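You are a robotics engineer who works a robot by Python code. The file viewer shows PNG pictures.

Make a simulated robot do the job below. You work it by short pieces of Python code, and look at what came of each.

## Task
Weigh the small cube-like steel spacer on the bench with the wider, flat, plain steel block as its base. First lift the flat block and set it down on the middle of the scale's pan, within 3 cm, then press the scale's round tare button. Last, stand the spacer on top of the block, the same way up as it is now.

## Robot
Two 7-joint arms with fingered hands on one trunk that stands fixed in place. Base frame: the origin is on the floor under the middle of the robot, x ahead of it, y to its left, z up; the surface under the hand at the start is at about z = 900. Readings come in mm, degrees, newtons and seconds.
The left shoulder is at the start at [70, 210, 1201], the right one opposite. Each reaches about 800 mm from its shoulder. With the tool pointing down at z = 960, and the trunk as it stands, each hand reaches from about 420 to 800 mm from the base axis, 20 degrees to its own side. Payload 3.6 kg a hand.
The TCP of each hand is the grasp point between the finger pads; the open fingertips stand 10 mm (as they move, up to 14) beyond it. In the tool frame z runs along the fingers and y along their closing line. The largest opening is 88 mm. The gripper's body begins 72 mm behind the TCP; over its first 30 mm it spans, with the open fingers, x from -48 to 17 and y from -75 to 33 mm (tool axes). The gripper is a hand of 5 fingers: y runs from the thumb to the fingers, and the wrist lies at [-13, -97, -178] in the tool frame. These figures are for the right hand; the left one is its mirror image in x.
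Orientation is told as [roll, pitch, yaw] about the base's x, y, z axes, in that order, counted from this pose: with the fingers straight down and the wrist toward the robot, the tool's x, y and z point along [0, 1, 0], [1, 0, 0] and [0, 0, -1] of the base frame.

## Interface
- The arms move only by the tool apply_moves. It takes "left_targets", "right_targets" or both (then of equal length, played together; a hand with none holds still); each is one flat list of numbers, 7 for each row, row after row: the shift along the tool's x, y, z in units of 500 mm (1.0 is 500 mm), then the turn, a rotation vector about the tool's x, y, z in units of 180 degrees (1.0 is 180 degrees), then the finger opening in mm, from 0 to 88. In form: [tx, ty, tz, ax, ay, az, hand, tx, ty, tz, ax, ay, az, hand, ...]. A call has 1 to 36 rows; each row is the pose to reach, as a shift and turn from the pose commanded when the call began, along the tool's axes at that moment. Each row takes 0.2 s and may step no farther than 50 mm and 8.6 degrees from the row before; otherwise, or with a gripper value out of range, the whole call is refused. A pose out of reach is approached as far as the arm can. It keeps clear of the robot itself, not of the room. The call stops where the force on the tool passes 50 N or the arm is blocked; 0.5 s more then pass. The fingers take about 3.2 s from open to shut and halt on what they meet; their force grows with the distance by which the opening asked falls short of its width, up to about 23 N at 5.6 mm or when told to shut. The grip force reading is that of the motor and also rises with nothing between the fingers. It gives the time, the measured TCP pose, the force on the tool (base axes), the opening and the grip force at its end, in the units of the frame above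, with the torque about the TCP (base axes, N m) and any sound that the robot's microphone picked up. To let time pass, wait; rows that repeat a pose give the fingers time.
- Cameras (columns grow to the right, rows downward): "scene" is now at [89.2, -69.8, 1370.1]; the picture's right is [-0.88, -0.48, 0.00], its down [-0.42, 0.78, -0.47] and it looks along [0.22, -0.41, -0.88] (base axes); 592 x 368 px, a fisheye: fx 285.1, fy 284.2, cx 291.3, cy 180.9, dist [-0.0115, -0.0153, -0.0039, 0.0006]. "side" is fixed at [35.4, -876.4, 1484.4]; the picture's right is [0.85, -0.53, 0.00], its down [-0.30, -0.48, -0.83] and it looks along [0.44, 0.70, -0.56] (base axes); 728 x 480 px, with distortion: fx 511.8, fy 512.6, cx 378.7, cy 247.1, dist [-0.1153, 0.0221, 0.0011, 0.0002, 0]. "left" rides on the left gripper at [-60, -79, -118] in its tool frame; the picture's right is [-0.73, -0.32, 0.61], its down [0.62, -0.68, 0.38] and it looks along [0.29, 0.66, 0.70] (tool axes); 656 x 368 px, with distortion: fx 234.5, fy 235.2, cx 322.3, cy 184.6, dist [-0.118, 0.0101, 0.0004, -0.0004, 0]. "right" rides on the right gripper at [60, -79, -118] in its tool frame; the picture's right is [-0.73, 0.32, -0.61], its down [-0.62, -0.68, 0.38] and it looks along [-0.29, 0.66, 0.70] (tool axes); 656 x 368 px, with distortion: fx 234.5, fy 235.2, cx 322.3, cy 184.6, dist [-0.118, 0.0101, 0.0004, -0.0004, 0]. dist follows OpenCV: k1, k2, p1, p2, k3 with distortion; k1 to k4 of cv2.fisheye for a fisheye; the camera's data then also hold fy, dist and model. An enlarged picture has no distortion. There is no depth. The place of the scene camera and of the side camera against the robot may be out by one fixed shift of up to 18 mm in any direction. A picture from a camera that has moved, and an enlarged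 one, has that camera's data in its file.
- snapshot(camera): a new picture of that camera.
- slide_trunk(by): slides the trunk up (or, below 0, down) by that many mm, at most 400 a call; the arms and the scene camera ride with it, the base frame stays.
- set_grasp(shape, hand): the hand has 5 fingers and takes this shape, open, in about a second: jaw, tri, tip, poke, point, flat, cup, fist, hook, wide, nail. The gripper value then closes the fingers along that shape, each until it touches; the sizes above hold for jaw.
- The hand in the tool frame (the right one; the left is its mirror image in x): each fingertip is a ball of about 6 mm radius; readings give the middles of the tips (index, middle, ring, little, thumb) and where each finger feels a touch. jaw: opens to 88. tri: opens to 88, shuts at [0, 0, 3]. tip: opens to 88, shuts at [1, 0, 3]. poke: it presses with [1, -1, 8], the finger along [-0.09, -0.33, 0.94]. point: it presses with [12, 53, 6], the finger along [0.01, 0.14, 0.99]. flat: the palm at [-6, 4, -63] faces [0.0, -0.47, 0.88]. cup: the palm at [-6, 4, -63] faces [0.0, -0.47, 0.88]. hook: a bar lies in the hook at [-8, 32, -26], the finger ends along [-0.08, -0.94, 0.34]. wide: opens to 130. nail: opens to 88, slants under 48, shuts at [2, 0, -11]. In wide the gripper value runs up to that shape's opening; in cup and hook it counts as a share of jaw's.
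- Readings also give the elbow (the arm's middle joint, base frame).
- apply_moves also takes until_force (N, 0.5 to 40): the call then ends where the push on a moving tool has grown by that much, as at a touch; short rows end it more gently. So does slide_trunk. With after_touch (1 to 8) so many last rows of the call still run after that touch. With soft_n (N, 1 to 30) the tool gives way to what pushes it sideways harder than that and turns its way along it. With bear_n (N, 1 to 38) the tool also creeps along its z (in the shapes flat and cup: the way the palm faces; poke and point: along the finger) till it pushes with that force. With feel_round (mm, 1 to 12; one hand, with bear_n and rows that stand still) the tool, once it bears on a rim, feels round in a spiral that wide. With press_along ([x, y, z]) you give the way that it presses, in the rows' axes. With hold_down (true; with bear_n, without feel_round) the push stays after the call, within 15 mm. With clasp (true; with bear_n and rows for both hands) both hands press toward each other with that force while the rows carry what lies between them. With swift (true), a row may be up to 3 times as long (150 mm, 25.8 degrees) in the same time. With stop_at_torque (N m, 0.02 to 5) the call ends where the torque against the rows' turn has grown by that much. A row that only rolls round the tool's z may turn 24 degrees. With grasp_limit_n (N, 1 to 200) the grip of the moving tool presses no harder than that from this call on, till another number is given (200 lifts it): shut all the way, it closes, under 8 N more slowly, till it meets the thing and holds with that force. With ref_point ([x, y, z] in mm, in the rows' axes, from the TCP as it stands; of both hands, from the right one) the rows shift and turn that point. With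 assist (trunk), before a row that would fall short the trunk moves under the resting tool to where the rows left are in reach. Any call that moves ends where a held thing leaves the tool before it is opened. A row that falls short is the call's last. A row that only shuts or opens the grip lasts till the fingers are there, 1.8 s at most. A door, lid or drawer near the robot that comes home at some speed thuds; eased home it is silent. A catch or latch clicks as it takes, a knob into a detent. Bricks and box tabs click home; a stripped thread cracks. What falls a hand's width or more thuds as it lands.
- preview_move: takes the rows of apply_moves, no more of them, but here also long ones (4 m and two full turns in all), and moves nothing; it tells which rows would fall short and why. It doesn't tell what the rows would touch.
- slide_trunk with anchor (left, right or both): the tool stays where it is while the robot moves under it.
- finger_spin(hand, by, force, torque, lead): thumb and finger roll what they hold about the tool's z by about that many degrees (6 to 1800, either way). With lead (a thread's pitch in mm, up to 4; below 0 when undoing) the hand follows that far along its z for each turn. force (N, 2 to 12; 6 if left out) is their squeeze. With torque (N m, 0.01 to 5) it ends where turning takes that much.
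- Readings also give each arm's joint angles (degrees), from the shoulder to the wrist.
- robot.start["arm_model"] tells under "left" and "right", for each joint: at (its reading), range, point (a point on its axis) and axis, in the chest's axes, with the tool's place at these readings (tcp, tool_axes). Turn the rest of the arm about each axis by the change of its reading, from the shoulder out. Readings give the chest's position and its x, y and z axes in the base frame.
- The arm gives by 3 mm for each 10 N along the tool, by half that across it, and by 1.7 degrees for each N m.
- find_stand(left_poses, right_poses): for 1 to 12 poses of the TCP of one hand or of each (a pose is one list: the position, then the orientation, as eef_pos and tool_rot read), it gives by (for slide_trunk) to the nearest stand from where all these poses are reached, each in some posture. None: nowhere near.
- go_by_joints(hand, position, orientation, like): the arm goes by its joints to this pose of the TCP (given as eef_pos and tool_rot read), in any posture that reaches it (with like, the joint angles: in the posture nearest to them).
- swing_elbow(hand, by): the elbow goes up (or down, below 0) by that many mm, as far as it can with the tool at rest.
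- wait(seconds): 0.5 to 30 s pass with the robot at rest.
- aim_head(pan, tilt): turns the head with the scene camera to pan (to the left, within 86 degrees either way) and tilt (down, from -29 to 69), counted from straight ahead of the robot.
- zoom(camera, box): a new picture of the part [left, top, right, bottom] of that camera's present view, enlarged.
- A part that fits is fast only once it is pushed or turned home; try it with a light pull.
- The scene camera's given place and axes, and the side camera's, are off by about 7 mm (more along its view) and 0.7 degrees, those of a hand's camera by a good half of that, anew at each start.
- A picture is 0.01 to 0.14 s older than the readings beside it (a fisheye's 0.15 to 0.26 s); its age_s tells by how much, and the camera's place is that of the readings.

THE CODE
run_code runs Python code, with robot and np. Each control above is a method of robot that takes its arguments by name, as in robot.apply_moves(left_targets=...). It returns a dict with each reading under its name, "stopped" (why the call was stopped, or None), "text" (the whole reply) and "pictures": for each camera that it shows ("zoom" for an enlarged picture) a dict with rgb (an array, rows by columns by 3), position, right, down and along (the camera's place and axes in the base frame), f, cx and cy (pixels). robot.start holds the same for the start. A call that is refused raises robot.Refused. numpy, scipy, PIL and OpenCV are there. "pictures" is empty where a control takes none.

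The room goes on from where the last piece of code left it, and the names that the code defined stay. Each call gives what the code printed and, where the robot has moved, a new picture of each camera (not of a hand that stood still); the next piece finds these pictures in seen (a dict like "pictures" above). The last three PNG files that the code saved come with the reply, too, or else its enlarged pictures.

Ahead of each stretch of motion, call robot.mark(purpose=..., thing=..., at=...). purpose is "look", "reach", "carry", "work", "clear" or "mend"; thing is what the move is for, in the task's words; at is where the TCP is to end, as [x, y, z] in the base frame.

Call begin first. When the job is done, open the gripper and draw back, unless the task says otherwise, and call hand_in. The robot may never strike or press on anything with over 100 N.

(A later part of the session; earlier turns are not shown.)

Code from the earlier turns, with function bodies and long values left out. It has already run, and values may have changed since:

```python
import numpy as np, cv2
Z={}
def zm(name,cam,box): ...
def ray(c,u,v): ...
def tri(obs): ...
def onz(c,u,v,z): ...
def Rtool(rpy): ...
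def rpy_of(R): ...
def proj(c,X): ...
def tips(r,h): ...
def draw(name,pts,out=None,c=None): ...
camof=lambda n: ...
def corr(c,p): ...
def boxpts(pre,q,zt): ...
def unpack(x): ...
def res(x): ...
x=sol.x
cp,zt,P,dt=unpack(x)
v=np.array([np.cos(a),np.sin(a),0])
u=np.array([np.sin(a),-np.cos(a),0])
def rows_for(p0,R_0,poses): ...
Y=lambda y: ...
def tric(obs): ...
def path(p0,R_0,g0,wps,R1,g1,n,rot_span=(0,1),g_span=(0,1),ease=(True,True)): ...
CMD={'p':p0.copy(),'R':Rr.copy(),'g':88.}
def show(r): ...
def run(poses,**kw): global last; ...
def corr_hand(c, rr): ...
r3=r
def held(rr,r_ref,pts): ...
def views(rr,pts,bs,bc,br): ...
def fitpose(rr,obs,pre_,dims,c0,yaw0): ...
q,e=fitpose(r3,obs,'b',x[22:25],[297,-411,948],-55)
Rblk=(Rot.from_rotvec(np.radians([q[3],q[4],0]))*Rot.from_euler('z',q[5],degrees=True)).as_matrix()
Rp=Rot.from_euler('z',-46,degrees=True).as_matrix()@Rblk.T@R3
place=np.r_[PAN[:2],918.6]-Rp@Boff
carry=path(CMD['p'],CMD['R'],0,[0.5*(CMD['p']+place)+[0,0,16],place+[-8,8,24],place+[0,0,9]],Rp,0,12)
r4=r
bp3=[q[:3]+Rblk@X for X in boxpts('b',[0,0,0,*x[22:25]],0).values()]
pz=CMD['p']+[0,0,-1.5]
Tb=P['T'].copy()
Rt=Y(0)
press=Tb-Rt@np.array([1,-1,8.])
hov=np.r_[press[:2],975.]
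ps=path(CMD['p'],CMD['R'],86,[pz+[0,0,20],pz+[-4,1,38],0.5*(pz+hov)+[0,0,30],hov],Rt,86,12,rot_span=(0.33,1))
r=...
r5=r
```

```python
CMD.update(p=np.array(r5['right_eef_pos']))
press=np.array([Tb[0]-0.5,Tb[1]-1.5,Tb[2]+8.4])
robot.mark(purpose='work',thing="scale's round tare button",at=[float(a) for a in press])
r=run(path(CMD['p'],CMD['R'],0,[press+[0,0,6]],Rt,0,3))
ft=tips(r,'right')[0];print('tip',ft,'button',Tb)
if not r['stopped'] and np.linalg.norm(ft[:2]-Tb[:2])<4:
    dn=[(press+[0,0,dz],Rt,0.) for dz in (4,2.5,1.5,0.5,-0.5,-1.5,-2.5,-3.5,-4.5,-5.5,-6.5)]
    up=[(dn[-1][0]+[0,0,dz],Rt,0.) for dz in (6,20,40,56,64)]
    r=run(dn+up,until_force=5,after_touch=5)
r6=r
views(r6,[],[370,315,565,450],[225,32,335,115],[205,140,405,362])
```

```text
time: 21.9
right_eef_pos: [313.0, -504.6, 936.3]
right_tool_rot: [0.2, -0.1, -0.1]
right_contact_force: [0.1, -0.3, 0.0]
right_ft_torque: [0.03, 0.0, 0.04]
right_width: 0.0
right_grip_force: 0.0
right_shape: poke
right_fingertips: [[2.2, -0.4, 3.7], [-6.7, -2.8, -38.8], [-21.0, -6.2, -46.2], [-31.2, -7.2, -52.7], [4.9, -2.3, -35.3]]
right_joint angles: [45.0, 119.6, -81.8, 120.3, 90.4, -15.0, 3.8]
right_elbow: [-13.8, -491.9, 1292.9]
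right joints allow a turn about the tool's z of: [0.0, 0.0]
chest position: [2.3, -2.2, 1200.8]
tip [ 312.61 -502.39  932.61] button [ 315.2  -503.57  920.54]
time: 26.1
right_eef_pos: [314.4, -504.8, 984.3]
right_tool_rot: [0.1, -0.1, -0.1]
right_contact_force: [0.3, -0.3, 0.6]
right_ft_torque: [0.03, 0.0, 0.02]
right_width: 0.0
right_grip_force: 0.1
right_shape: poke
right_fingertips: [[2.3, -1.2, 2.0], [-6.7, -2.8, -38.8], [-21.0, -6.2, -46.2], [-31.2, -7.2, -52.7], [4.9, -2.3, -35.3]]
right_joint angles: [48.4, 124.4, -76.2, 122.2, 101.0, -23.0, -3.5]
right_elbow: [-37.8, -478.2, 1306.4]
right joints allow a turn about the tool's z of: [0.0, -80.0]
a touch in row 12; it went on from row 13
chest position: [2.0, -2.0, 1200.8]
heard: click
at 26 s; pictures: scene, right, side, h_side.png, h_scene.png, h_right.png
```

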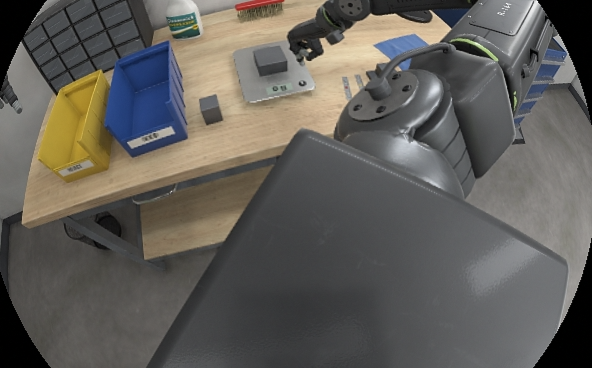

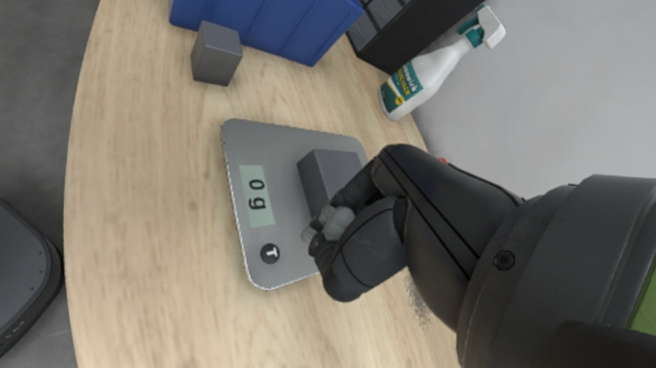

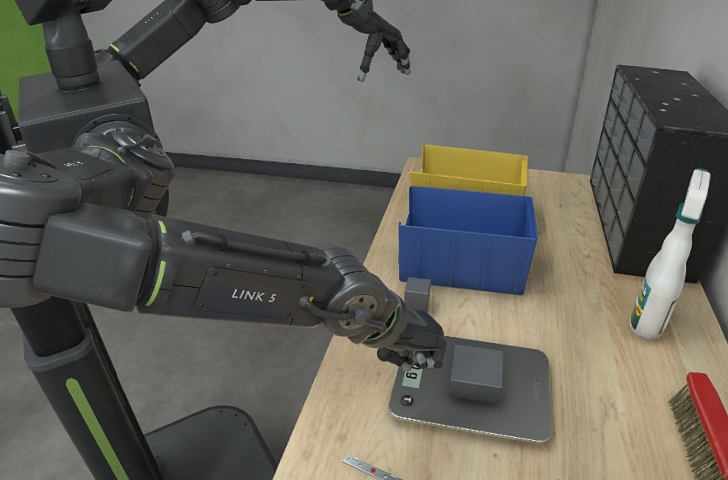

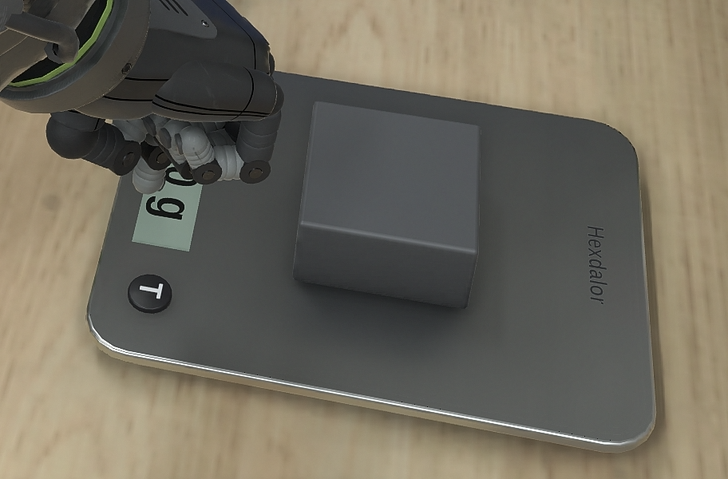

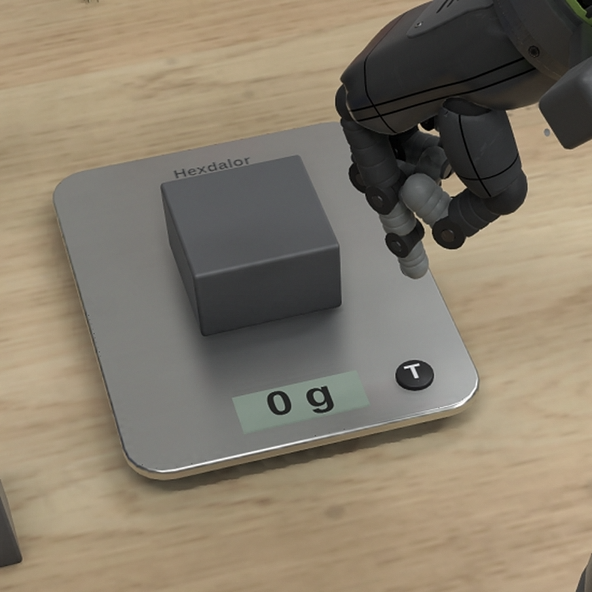

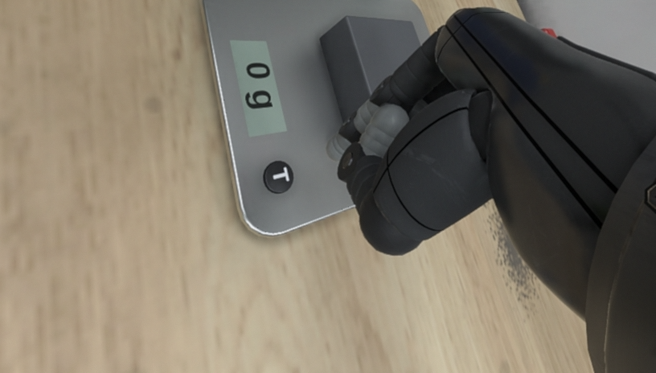

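```python
obs=[('side','FLt',(313,101)),('side','BLt',(480,124)),('side','BRt',(477,254)),('side','FRt',(299,222)),('side','FRb',(293,279)),('side','BRb',(468,310)),
('scene','FLt',(195,277)),('scene','BLt',(160,184)),('scene','BRt',(300,155)),('scene','FRt',(340,246)),('scene','FLb',(203,336)),('scene','FRb',(341,306))]
qb,e=fitpose(r6,obs,'b',x[22:25],[417,-530,918],-45);print(qb,e,'u,v',qb[:3]@u,qb[:3]@v)
CMD.update(p=np.array(r6['right_eef_pos'])+[1,0,0],R=Rt)
Rs=Y(-43.9);Sc=np.array([x[25],x[26],0]);sg=Sc+Rs[:,0]*1.5+[0,0,936];spre=sg+[0,0,42]
ps=path(CMD['p'],CMD['R'],88,[0.5*(CMD['p']+spre)+[0,0,22],spre+u*12+[0,0,15],spre],Rs,66,11,rot_span=(0,0.85),g_span=(0,0.7))
for p_,R_,g_ in ps: print(p_,rpy_of(R_),g_,'cam in spacer frame',Rs.T@(p_+R_@[60,-79,-118]-Sc-[0,0,1024]))
top=np.r_[qb[:2],987]
print(robot.preview_move(right_targets=rows_for(CMD['p'],CMD['R'],ps+[(sg,Rs,66),(sg+[0,0,75],Rs,0),(top+[0,0,25],Y(-45),0),(top,Y(-45),0),(top+[-40,40,110],Y(-45),0)]))['text'])
```

```text
[ 416.23 -528.44  918.68    0.38   -0.15  -44.4 ] 0.5399815240576793 u,v 79.34283992261504 667.9835745969784
[ 320.63 -498.49  986.87] [ 0.    0.   -3.05] 85.14285714285714 cam in spacer frame [-213.48  -82.24  -80.87]
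[ 330.47 -486.59  991.26] [ 0.    0.   -7.28] 82.28571428571428 cam in spacer frame [-190.77  -83.6   -85.26]
[ 343.88 -470.3   996.26] [  0.     0.   -12.37] 79.42857142857143 cam in spacer frame [-160.93  -84.75  -90.26]
[ 359.83 -450.81 1000.54] [  0.   0. -18.] 76.57142857142857 cam in spacer frame [-126.18  -85.33  -94.54]
[ 377.28 -429.35 1002.93] [  0.     0.   -23.86] 73.71428571428572 cam in spacer frame [-88.8  -85.14 -96.93]
[ 395.54 -406.5  1002.86] [  0.    0.  -29.6] 70.85714285714286 cam in spacer frame [-50.34 -84.43 -96.86]
[ 414.   -382.59 1001.08] [  0.     0.   -34.92] 68.0 cam in spacer frame [-12.01 -83.73 -95.08]
[ 430.18 -362.02  997.93] [  0.     0.   -39.49] 66.0 cam in spacer frame [ 20.85 -82.32 -91.93]
[ 442.3  -347.69  994.05] [  0.     0.   -42.99] 66.0 cam in spacer frame [ 44.57 -80.09 -88.05]
[ 449.77 -339.86  985.97] [  0.    0.  -43.9] 66.0 cam in spacer frame [ 56.65 -79.19 -79.97]
[ 453.27 -336.5   978.  ] [  0.    0.  -43.9] 66.0 cam in spacer frame [ 61.5 -79.  -72. ]
every row is in reach
right fingertips at the last pose, as now bent (base frame): [[376.0, -486.0, 1095.0], [368.0, -491.0, 1136.0], [356.0, -499.0, 1143.0], [348.0, -505.0, 1149.0], [377.0, -482.0, 1132.0]]
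at 26 s; pictures: scene, side
```

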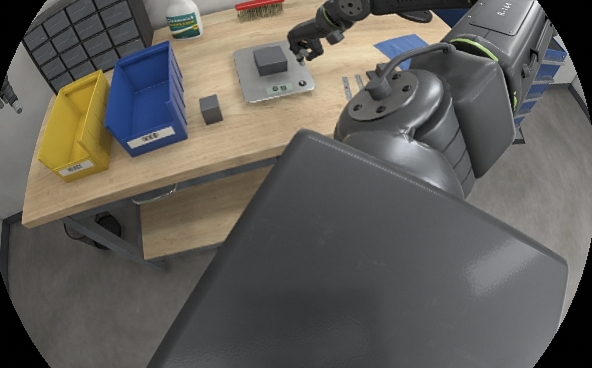

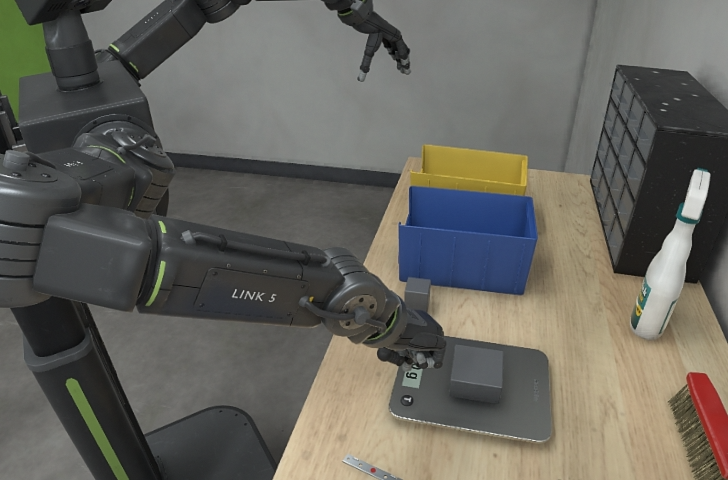

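```python
robot.mark(purpose='reach',thing='steel spacer',at=[float(a) for a in sg])
r=robot.set_grasp(shape='tri',hand='right');show(r)
r=run(ps);r7=r
sp=[P[k] for k in P if k[0]=='s']
views(r7,list(tips(r7,'right'))+sp,[340,200,490,330],[160,55,260,150],[240,130,400,320])
```

```text
time: 27.0
right_eef_pos: [314.5, -504.8, 984.0]
right_tool_rot: [0.2, -0.1, -0.1]
right_contact_force: [0.7, -0.4, 0.1]
right_ft_torque: [0.01, -0.02, -0.04]
right_width: 79.6
right_grip_force: 0.1
right_shape: tri
right_fingertips: [[6.2, 47.2, 2.8], [-7.6, 42.6, 4.1], [-21.0, -6.2, -46.2], [-30.2, -8.0, -52.1], [-0.7, -47.7, 2.2]]
right_joint angles: [48.4, 124.4, -76.3, 122.2, 101.0, -22.9, -3.5]
right_elbow: [-35.1, -481.4, 1305.3]
chest position: [2.1, -2.0, 1200.8]
time: 31.4
right_eef_pos: [452.1, -336.8, 978.6]
right_tool_rot: [-0.1, 0.0, -43.8]
right_contact_force: [-0.6, 0.0, -0.4]
right_ft_torque: [-0.01, -0.02, 0.0]
right_width: 65.9
right_grip_force: 0.0
right_shape: tri
right_fingertips: [[6.6, 39.4, 3.8], [-7.0, 39.0, 3.1], [-21.0, -6.2, -46.2], [-30.2, -7.0, -51.2], [0.1, -40.2, 2.0]]
right_joint angles: [121.8, 68.4, -135.9, 128.8, 51.8, -80.5, 109.5]
right_elbow: [190.9, -487.5, 1254.6]
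right joints allow a turn about the tool's z of: [60.0, -180.0]
chest position: [3.7, -1.8, 1201.6]
at 31 s; pictures: scene, right, side, h_side.png, h_scene.png, h_right.png
```

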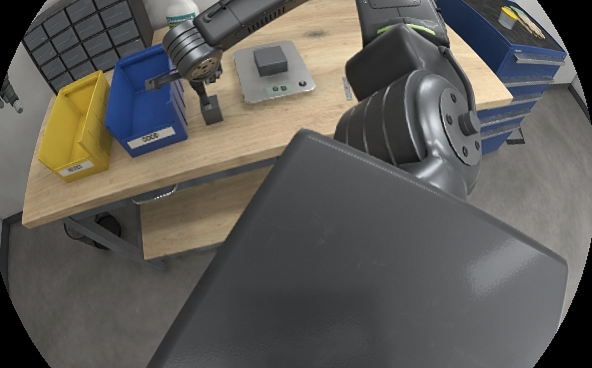

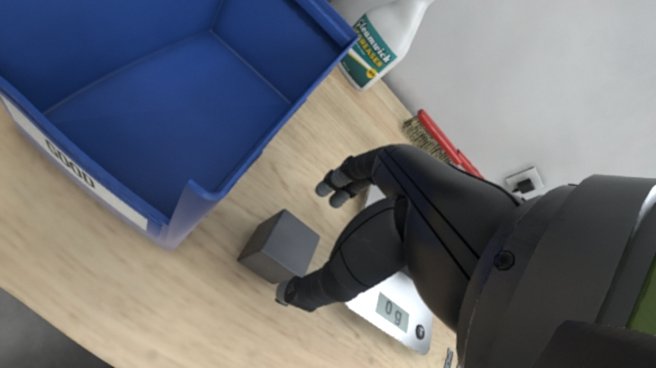

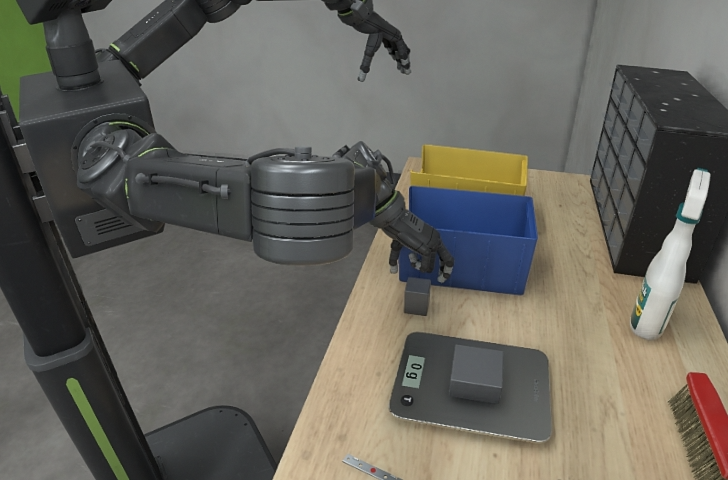

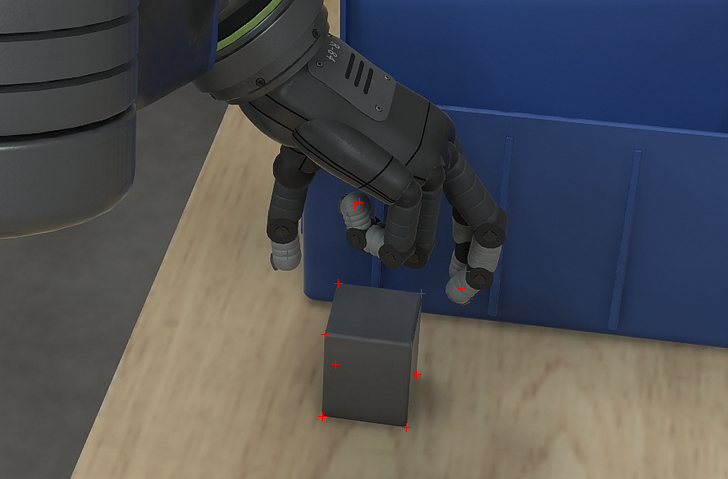

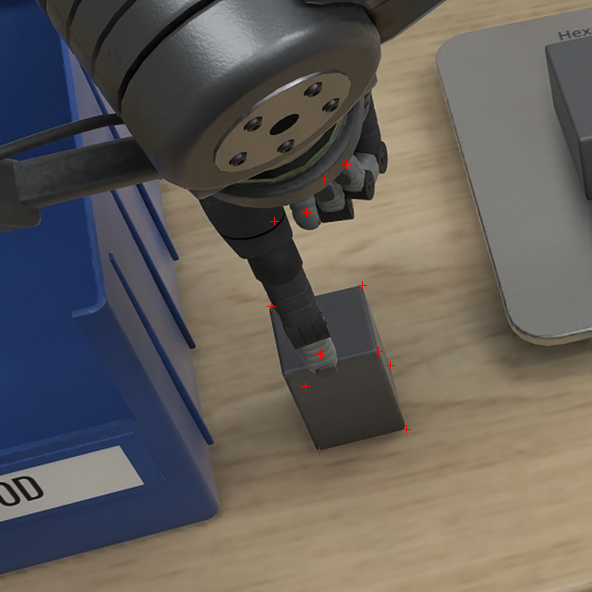

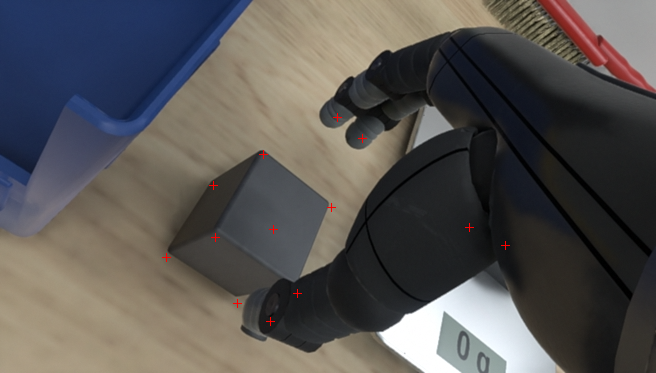

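```python
c=corr(Z['h_side'],cp['side']);R7=Rtool(r7['right_tool_rot']);p7=np.array(r7['right_eef_pos'])
for uv,xx in [((418,252),-22),((392,250),-33),((359,238),-38),((461,291),-7),((285,257),0)]:
    o,d=ray(c,*uv);o=R7.T@(o-p7);d=R7.T@d;print(uv,o+d*(xx-o[0])/d[0])
print(robot.preview_move(right_targets=rows_for(CMD['p'],CMD['R'],path(CMD['p'],CMD['R'],66,[sg],Rs,58,4)))['text'])
```

```text
(418, 252) [-22.    20.31 -24.56]
(392, 250) [-33.    10.18 -32.13]
(359, 238) [-38.    -3.44 -40.01]
(461, 291) [-7.   39.23  5.01]
(285, 257) [  0.   -40.95   3.17]
every row is in reach
right fingertips at the last pose, as now bent (base frame): [[485.0, -358.0, 932.0], [476.0, -368.0, 933.0], [433.0, -347.0, 982.0], [426.0, -353.0, 987.0], [424.0, -309.0, 934.0]]
at 31 s; pictures: scene, side
```

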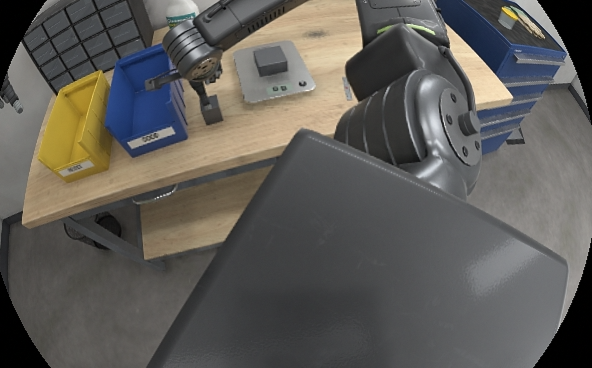

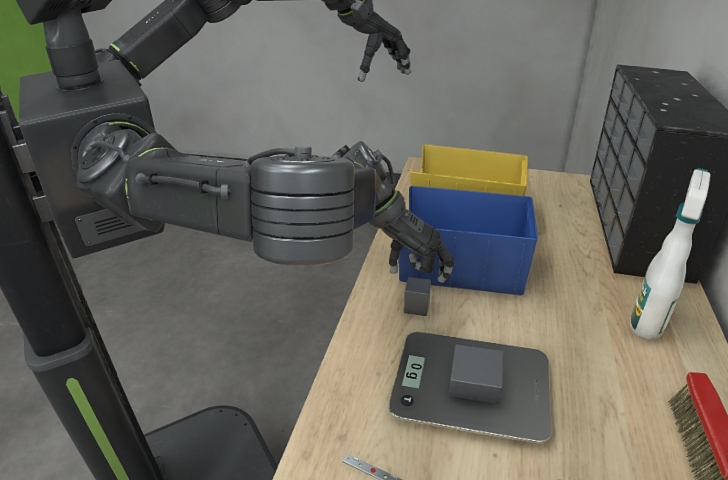

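```python
sg=np.array([sg[0],sg[1],938.])
robot.mark(purpose='reach',thing='steel spacer',at=[float(a) for a in sg])
r=run(path(CMD['p'],CMD['R'],66,[sg],Rs,54,4))
if not r['stopped'] and np.linalg.norm(r['right_contact_force'])<3:
    r=run([(sg,Rs,0.)])
r8=r
views(r8,sp,[350,220,490,340],[140,65,250,160],[240,130,400,320])
```

```text
time: 32.8
right_eef_pos: [453.9, -335.6, 937.4]
right_tool_rot: [-0.1, 0.0, -43.8]
right_contact_force: [0.1, -0.2, 0.8]
right_ft_torque: [0.02, 0.01, 0.01]
right_width: 55.4
right_grip_force: 0.0
right_shape: tri
right_fingertips: [[6.8, 33.7, 3.4], [-7.6, 33.3, 2.9], [-20.5, -6.5, -46.9], [-30.6, -7.3, -52.2], [-0.1, -33.8, 3.1]]
right_joint angles: [114.9, 66.5, -136.8, 126.9, 46.1, -77.2, 114.0]
right_elbow: [207.6, -485.5, 1242.3]
right joints allow a turn about the tool's z of: [30.0, -180.0]
chest position: [3.8, -1.7, 1201.6]
time: 34.8
right_eef_pos: [454.2, -335.7, 937.4]
right_tool_rot: [-0.1, 0.0, -43.7]
right_contact_force: [2.0, -1.1, 0.3]
right_mean force: [0.74, -0.47, -0.05]
right_ft_torque: [-0.01, -0.03, 0.03]
right_width: 30.7
right_grip_force: 22.7
right_shape: tri
right_fingertips: [[7.2, 24.2, 4.4], [-8.3, 23.7, 3.7], [-20.5, -5.8, -51.7], [-30.0, -5.6, -56.8], [0.3, -22.3, 3.7]]
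right_touch: [[7.5, 20.8, 4.2], [-8.1, 20.5, 2.2], -, -, [0.3, -18.9, 2.9]]
right_joint angles: [114.9, 66.6, -136.8, 127.0, 46.0, -77.2, 114.0]
right_elbow: [207.6, -485.5, 1242.3]
right joints allow a turn about the tool's z of: [30.0, -180.0]
chest position: [4.2, -1.9, 1201.6]
at 35 s; pictures: scene, right, side, h_side.png, h_scene.png, h_right.png
```

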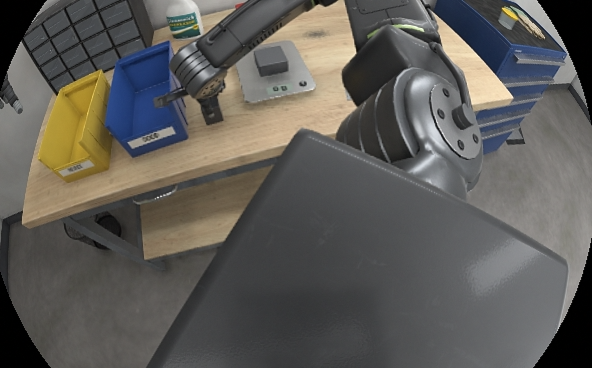

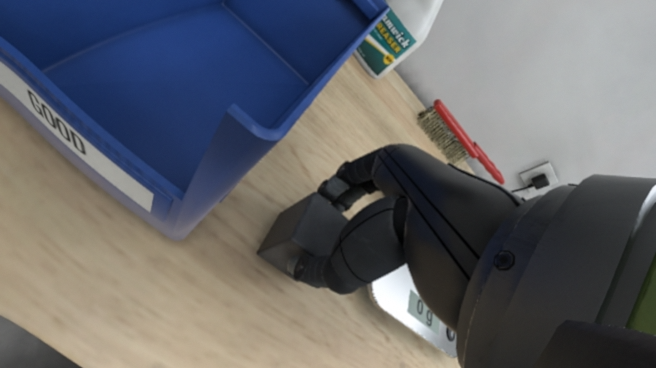

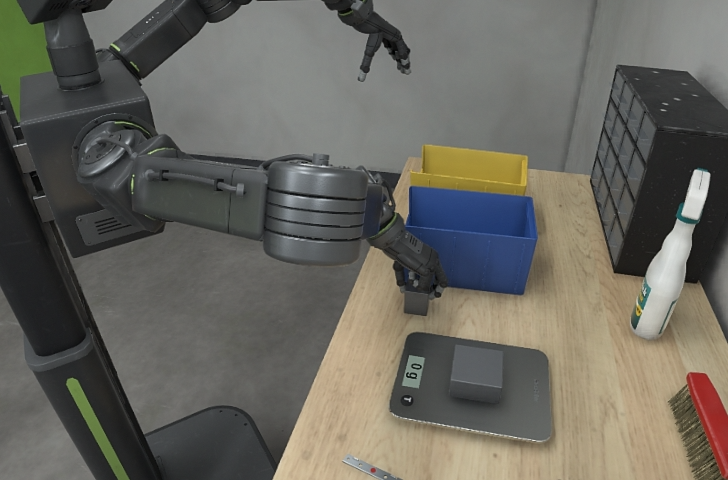

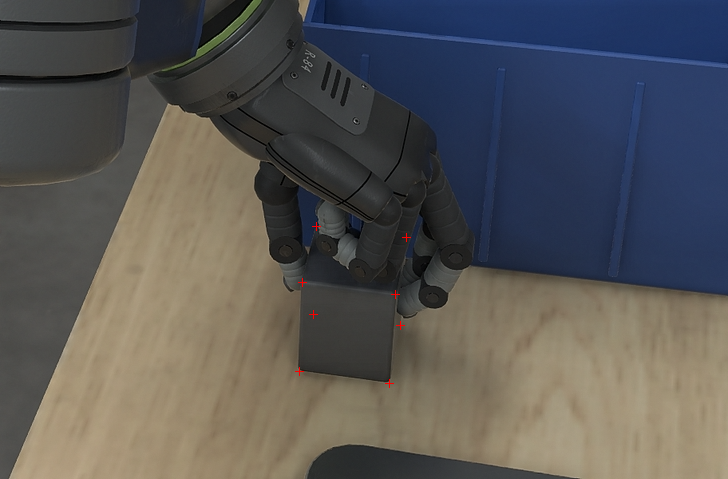

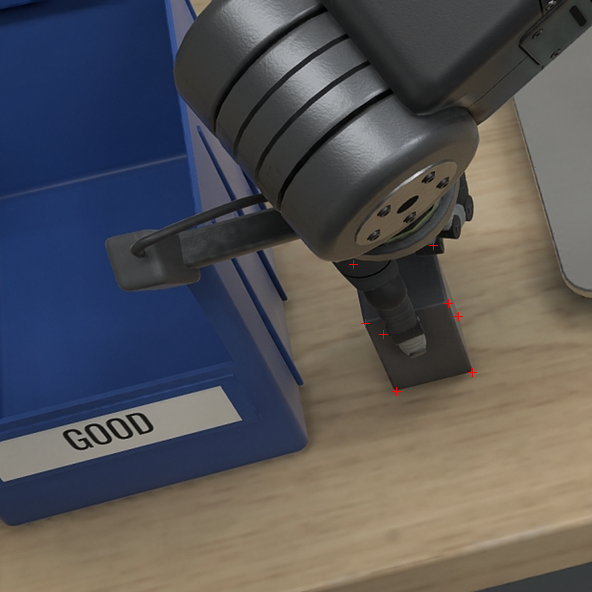

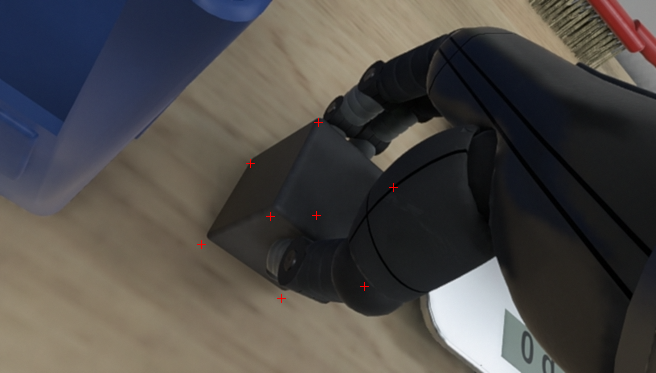

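```python
R8=Rtool(r8['right_tool_rot']);Soff=R8.T@(np.r_[Sc[:2],zt]-np.array(r8['right_eef_pos']));print(Soff)
ztop=918.65+x[24];Rq=Y(-44.2)
top=np.r_[qb[:2],ztop]-Rq@Soff;print(top)
d=top-sg;d[2]=0
wps=[sg+[0,0,22],sg+0.06*d+[0,0,50],sg+0.3*d+[0,0,80],sg+0.65*d+[0,0,88],top-0.06*d+[0,0,24],top+[0,0,10]]
ps=path(CMD['p'],CMD['R'],0,wps,Rq,0,16)
pv=robot.preview_move(right_targets=rows_for(CMD['p'],CMD['R'],ps+[(top,Rq,0)]))['text'];print(pv)
if pv.startswith('every row'):
    robot.mark(purpose='carry',thing='steel spacer',at=[float(a) for a in top])
    r=run(ps);r9=r
    views(r9,held(r9,r8,sp),[410,290,560,430],[235,15,320,105],[220,130,400,330])
```

```text
[-2.66 -0.13 36.29]
[ 418.18 -526.62  988.7 ]
right hand would fall short: row 8, 9, 10, 11, 12 (row 8: joint 3, 6 at its end (1 is at the shoulder); short by 11.0 mm and 0.0 degrees; another posture of the arm reaches the last pose; with assist the robot looks for a place from which the rows are in reach)
right fingertips at the last pose, as now bent (base frame): [[440.0, -538.0, 985.0], [429.0, -549.0, 986.0], [398.0, -537.0, 1041.0], [392.0, -544.0, 1046.0], [402.0, -511.0, 986.0]]
at 35 s; pictures: scene, side
```

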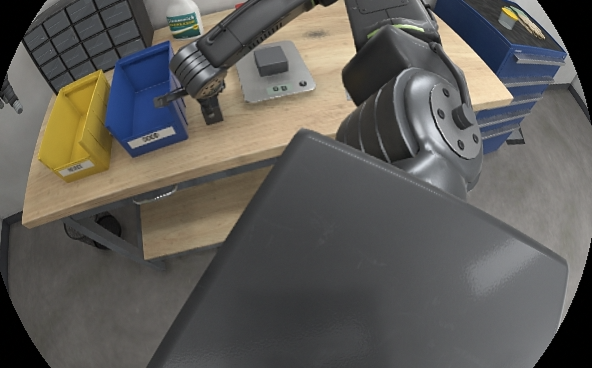

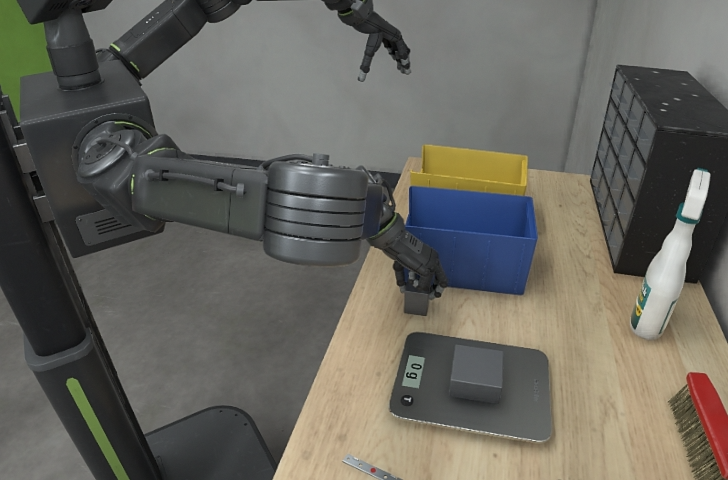

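```python
def plan(yaw,h,rs=(0.15,0.9)):
    Rq=Y(yaw);top=np.r_[qb[:2],ztop]-Rq@Soff;d=top-sg;d[2]=0
    wps=[sg+[0,0,20],sg+0.08*d+[0,0,45],sg+0.35*d+[0,0,h-5],sg+0.65*d+[0,0,h],top-0.06*d+[0,0,h-55],top+[0,0,9]]
    return path(CMD['p'],CMD['R'],0,wps,Rq,0,16,rot_span=rs),top,Rq
for yaw in(-44.2,-35,-25,0,45.6):
  for h in(72,):
    ps,top,Rq=plan(yaw,h)
    ret=path(top,Rq,60,[top+[0,0,30],top-v*30+[0,0,70],top-v*90+[0,0,120]],Y(max(yaw,-10)),60,8,rot_span=(0.3,1))
    print(yaw,h,robot.preview_move(right_targets=rows_for(CMD['p'],CMD['R'],ps+[(top,Rq,0)]+ret))['text'].split('\n')[0])
```

```text
-44.2 72 every row is in reach
-35 72 every row is in reach
-25 72 every row is in reach
0 72 every row is in reach
45.6 72 every row is in reach
at 35 s; pictures: scene, side
```

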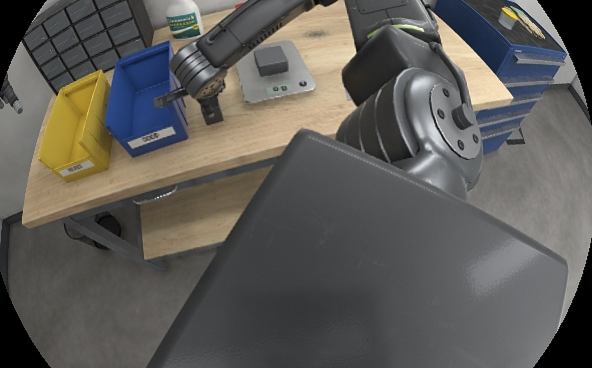

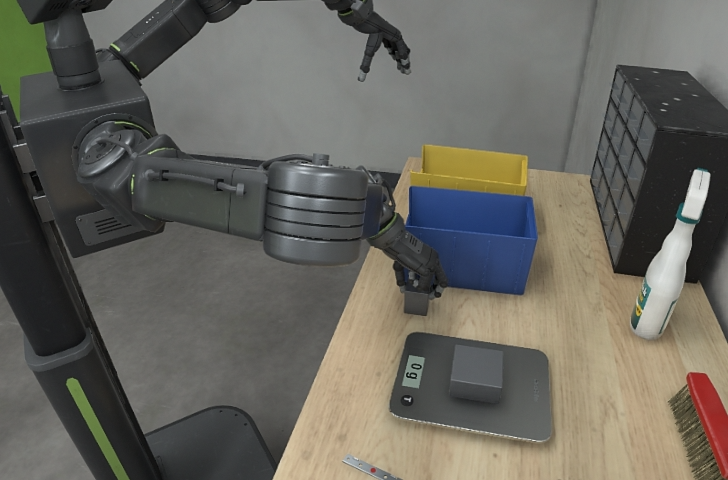

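```python
ps,top,Rq=plan(-36,72,rs=(0.1,0.6))
robot.mark(purpose='carry',thing='steel spacer',at=[float(a) for a in top])
r=run(ps);r9=r;print(top)
views(r9,held(r9,r8,sp),[410,290,560,430],[235,15,320,105],[220,130,400,330])
```

```text
time: 38.5
right_eef_pos: [417.5, -526.5, 997.7]
right_tool_rot: [-0.1, -0.1, -36.0]
right_contact_force: [-0.1, 0.4, -6.4]
right_ft_torque: [0.02, -0.01, -0.01]
right_width: 29.0
right_grip_force: 22.9
right_shape: tri
right_fingertips: [[7.2, 24.2, 4.4], [-8.3, 23.7, 3.7], [-21.1, -4.3, -54.8], [-31.0, -5.3, -59.6], [-0.3, -22.7, 2.8]]
right_touch: [[6.6, 20.8, 4.0], [-7.1, 21.1, 3.3], -, -, [-0.1, -18.8, 2.8]]
right_joint angles: [116.2, 102.7, -116.5, 114.8, 54.9, -68.2, 54.8]
right_elbow: [38.8, -512.8, 1175.2]
right joints allow a turn about the tool's z of: [20.0, -100.0]
chest position: [2.7, -3.3, 1202.6]
[ 417.9  -526.37  988.7 ]
at 38 s; pictures: scene, right, side, h_side.png, h_scene.png, h_right.png
```

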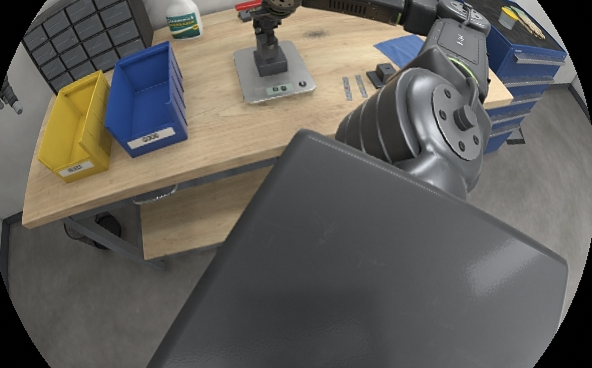

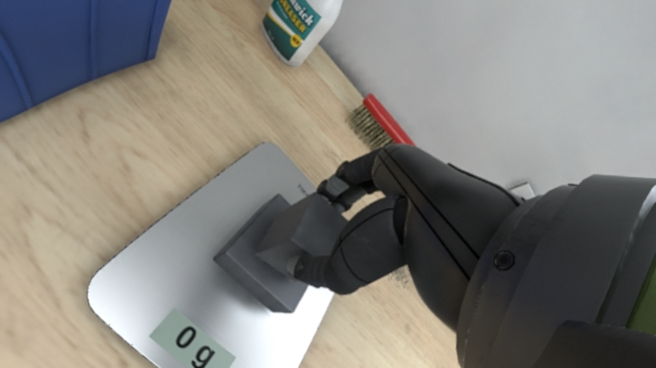

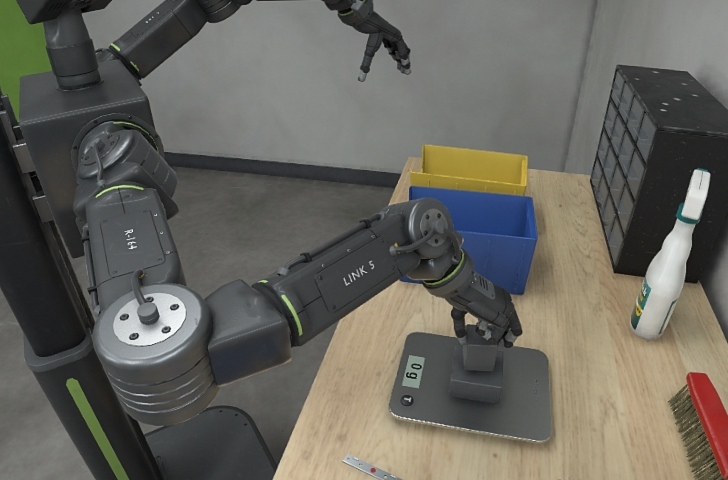

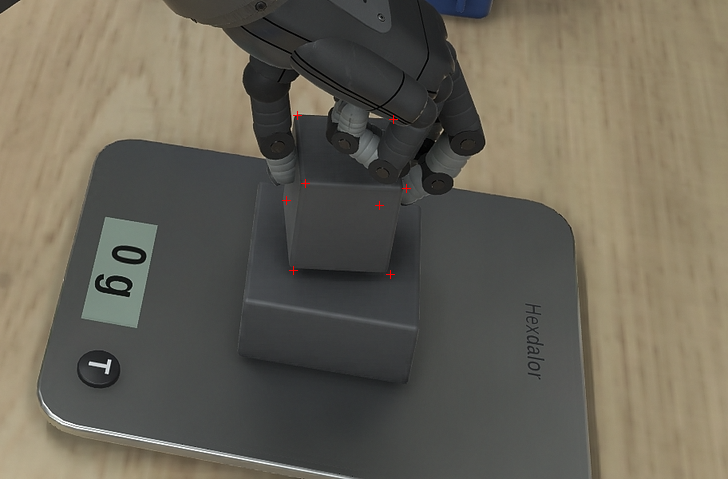

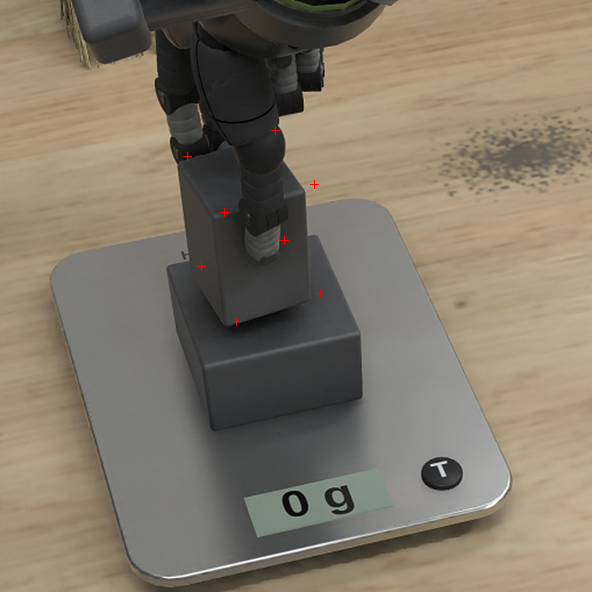

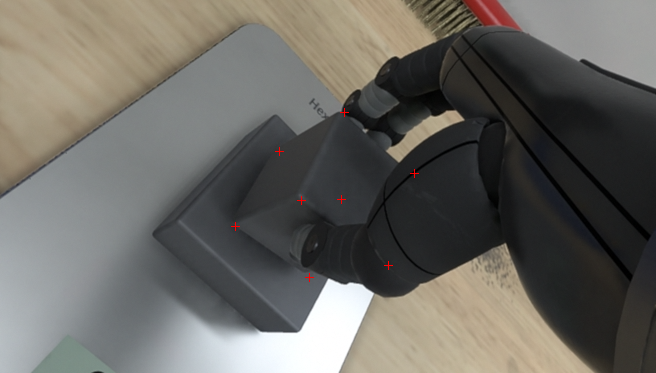

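```python
robot.mark(purpose='carry',thing='steel spacer',at=[float(a) for a in top])
r=run([(top+[0,0,dz],Rq,0) for dz in (6,3.5,2,0.8,-0.4,-1.6,-2.8,-4,-5)],until_force=5);r10=r
views(r10,[],[410,290,560,430],[235,15,320,105],[220,130,400,330])
```

```text
time: 40.2
right_eef_pos: [417.2, -526.8, 992.0]
right_tool_rot: [-0.1, -0.1, -36.0]
right_contact_force: [0.4, -0.8, -4.0]
right_ft_torque: [-0.01, -0.02, -0.01]
right_width: 29.9
right_grip_force: 23.1
right_shape: tri
right_fingertips: [[7.2, 24.2, 4.4], [-8.3, 23.7, 3.7], [-21.1, -4.3, -54.8], [-31.0, -5.3, -59.6], [0.5, -23.2, 1.1]]
right_touch: [[6.7, 21.0, 4.4], [-8.0, 21.0, 3.2], -, -, [0.0, -18.5, 2.1]]
right_joint angles: [115.3, 102.4, -117.0, 114.7, 54.1, -67.1, 55.7]
right_elbow: [39.8, -515.8, 1175.3]
right joints allow a turn about the tool's z of: [20.0, -110.0]
chest position: [2.4, -3.2, 1202.5]
stopped in row 6 (right hand): the force on the tool changed by as much as was asked; the commanded pose now lies on the row's line, as far along as the tool got
at 40 s; pictures: scene, right, side, h_side.png, h_scene.png, h_right.png
```

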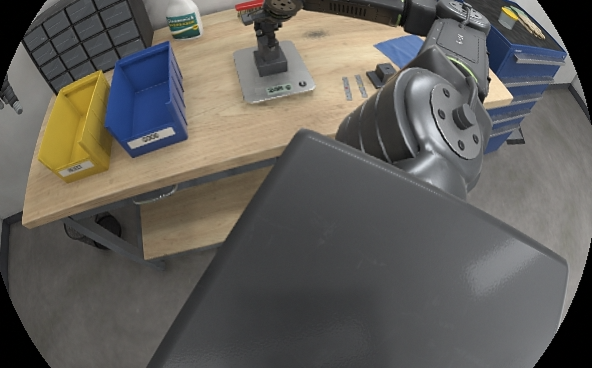

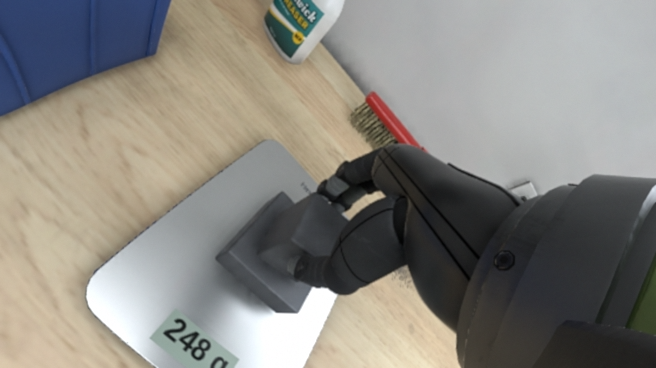

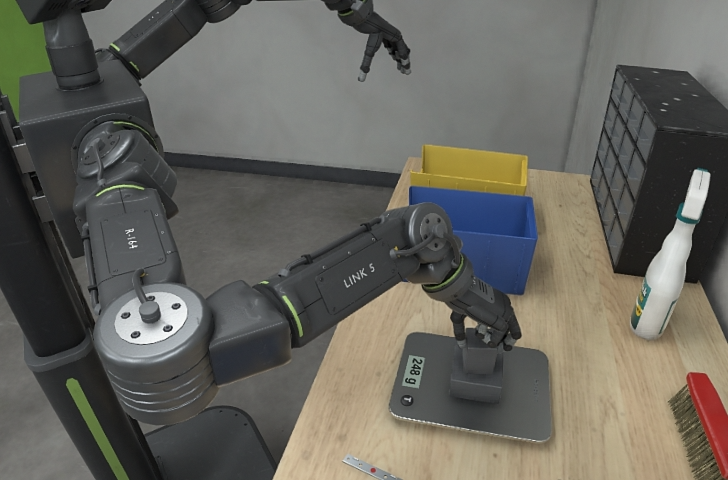

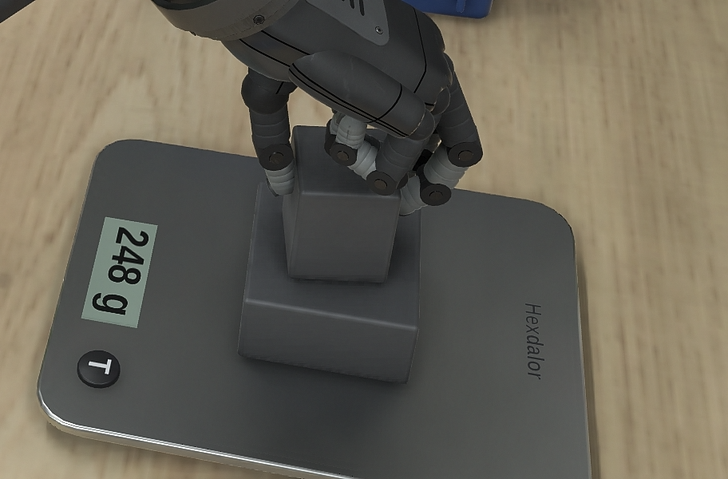

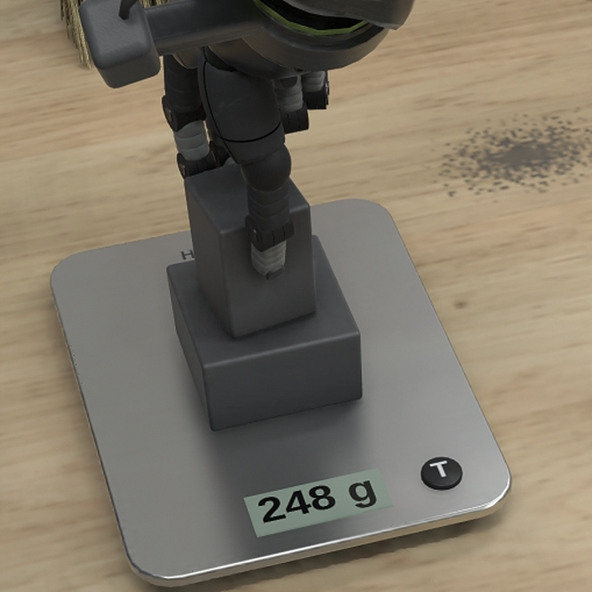

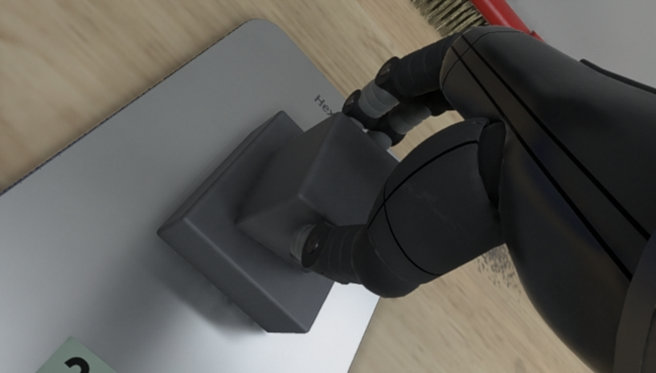

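```python
pz=CMD['p']+[0,0,-0.8];Rq=CMD['R']
end=pz-v*80+u*20+[0,0,130]
ret=path(pz,Rq,64,[pz+[0,0,20],pz+[0,0,40],pz-v*25+u*6+[0,0,80],end],Y(-10),88,9,rot_span=(0.35,1),g_span=(0,0.7))
pv=robot.preview_move(right_targets=rows_for(CMD['p'],CMD['R'],ret))['text'];print(pv)
assert pv.startswith('every row')
robot.mark(purpose='clear',thing='steel spacer',at=[float(a) for a in end])
r=run([(pz,Rq,0.),(pz,Rq,64.)])
assert r['right_width']>55
r=run(ret);r11=r
views(r11,[],[380,300,565,450],[225,20,325,115],[200,130,420,350])
```

```text
every row is in reach
right fingertips at the last pose, as now bent (base frame): [[371.0, -481.0, 1116.0], [369.0, -496.0, 1117.0], [339.0, -504.0, 1175.0], [336.0, -514.0, 1179.0], [324.0, -480.0, 1118.0]]
time: 42.0
right_eef_pos: [417.9, -526.2, 988.7]
right_tool_rot: [-0.1, -0.1, -36.0]
right_contact_force: [-0.5, 0.2, 0.6]
right_ft_torque: [-0.02, 0.01, 0.03]
right_width: 66.4
right_grip_force: 0.0
right_shape: tri
right_fingertips: [[7.8, 37.4, 3.2], [-6.5, 39.0, 3.9], [-19.6, -6.0, -46.8], [-30.6, -7.1, -52.1], [-0.5, -38.7, 3.8]]
right_joint angles: [115.1, 102.4, -117.2, 114.4, 54.1, -66.7, 55.6]
right_elbow: [38.4, -514.2, 1172.7]
right joints allow a turn about the tool's z of: [20.0, -110.0]
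chest position: [1.4, -2.6, 1203.2]
time: 44.3
right_eef_pos: [347.1, -482.1, 1120.7]
right_tool_rot: [0.2, -0.2, -10.1]
right_contact_force: [0.1, 0.4, 0.1]
right_ft_torque: [-0.01, -0.02, 0.0]
right_width: 86.1
right_grip_force: 0.1
right_shape: tri
right_fingertips: [[8.6, 49.0, 1.9], [-7.2, 50.0, 3.4], [-19.6, -6.0, -46.8], [-30.4, -7.4, -52.2], [-0.2, -50.6, 0.6]]
right_joint angles: [103.0, 113.0, -79.1, 123.7, 85.3, -76.8, 20.9]
right_elbow: [-21.1, -505.6, 1190.0]
right joints allow a turn about the tool's z of: [110.0, -60.0]
chest position: [2.4, -1.7, 1203.6]
at 44 s; pictures: scene, right, side, h_side.png, h_scene.png, h_right.png
```

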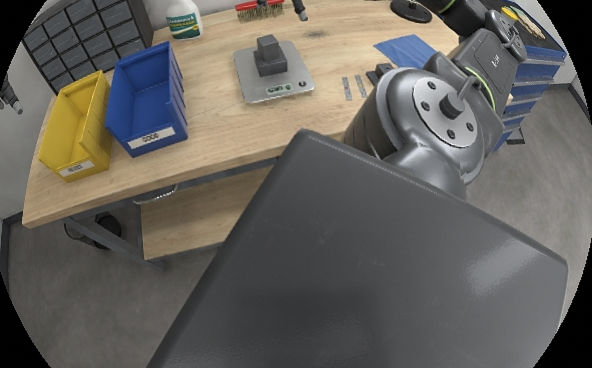

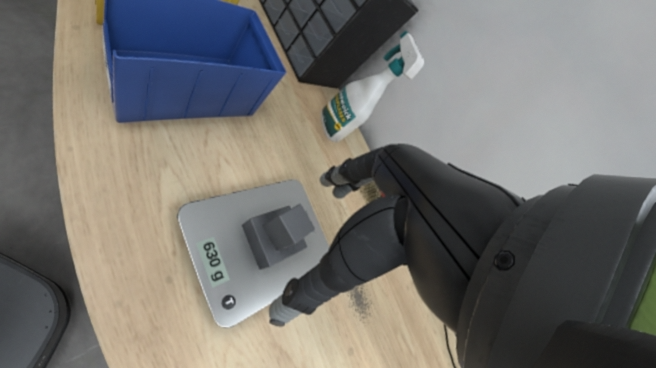

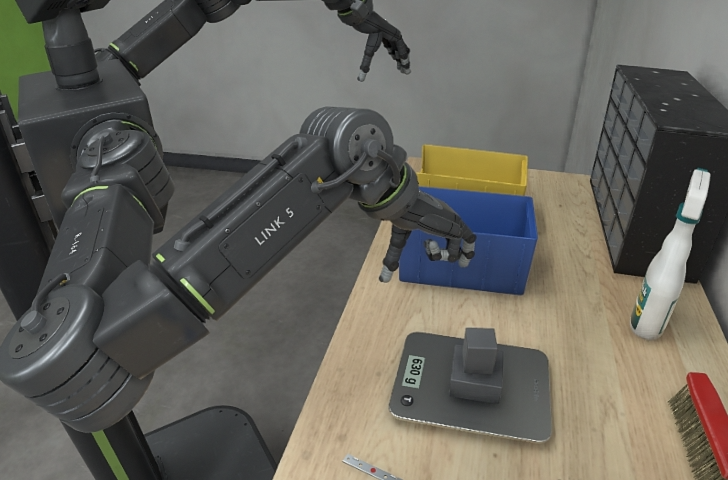

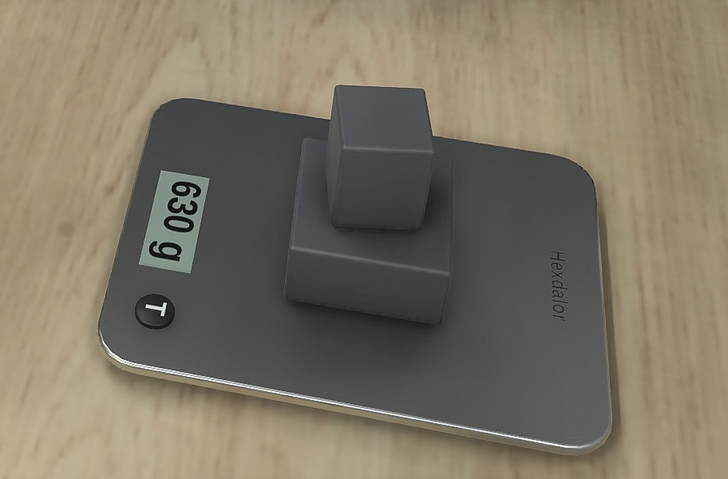

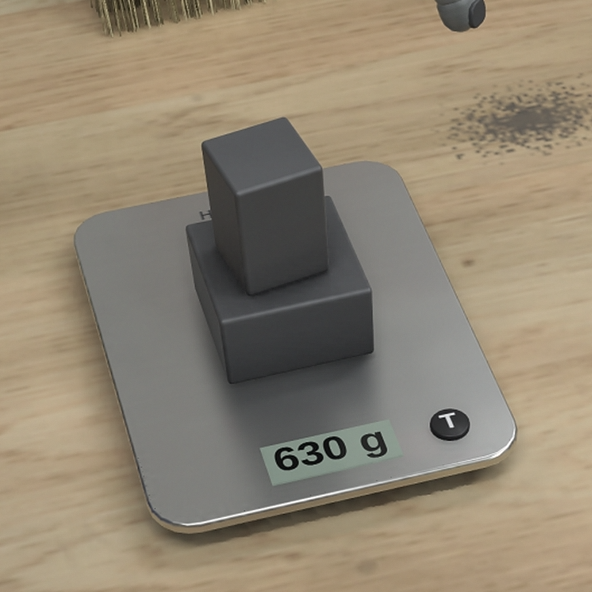

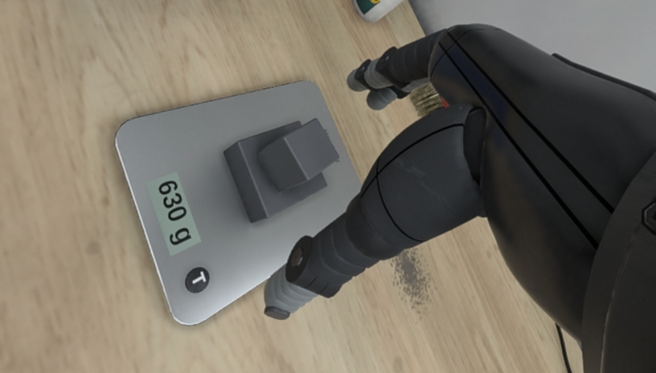

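Request:
hand_in()

```text
Handed in.
```

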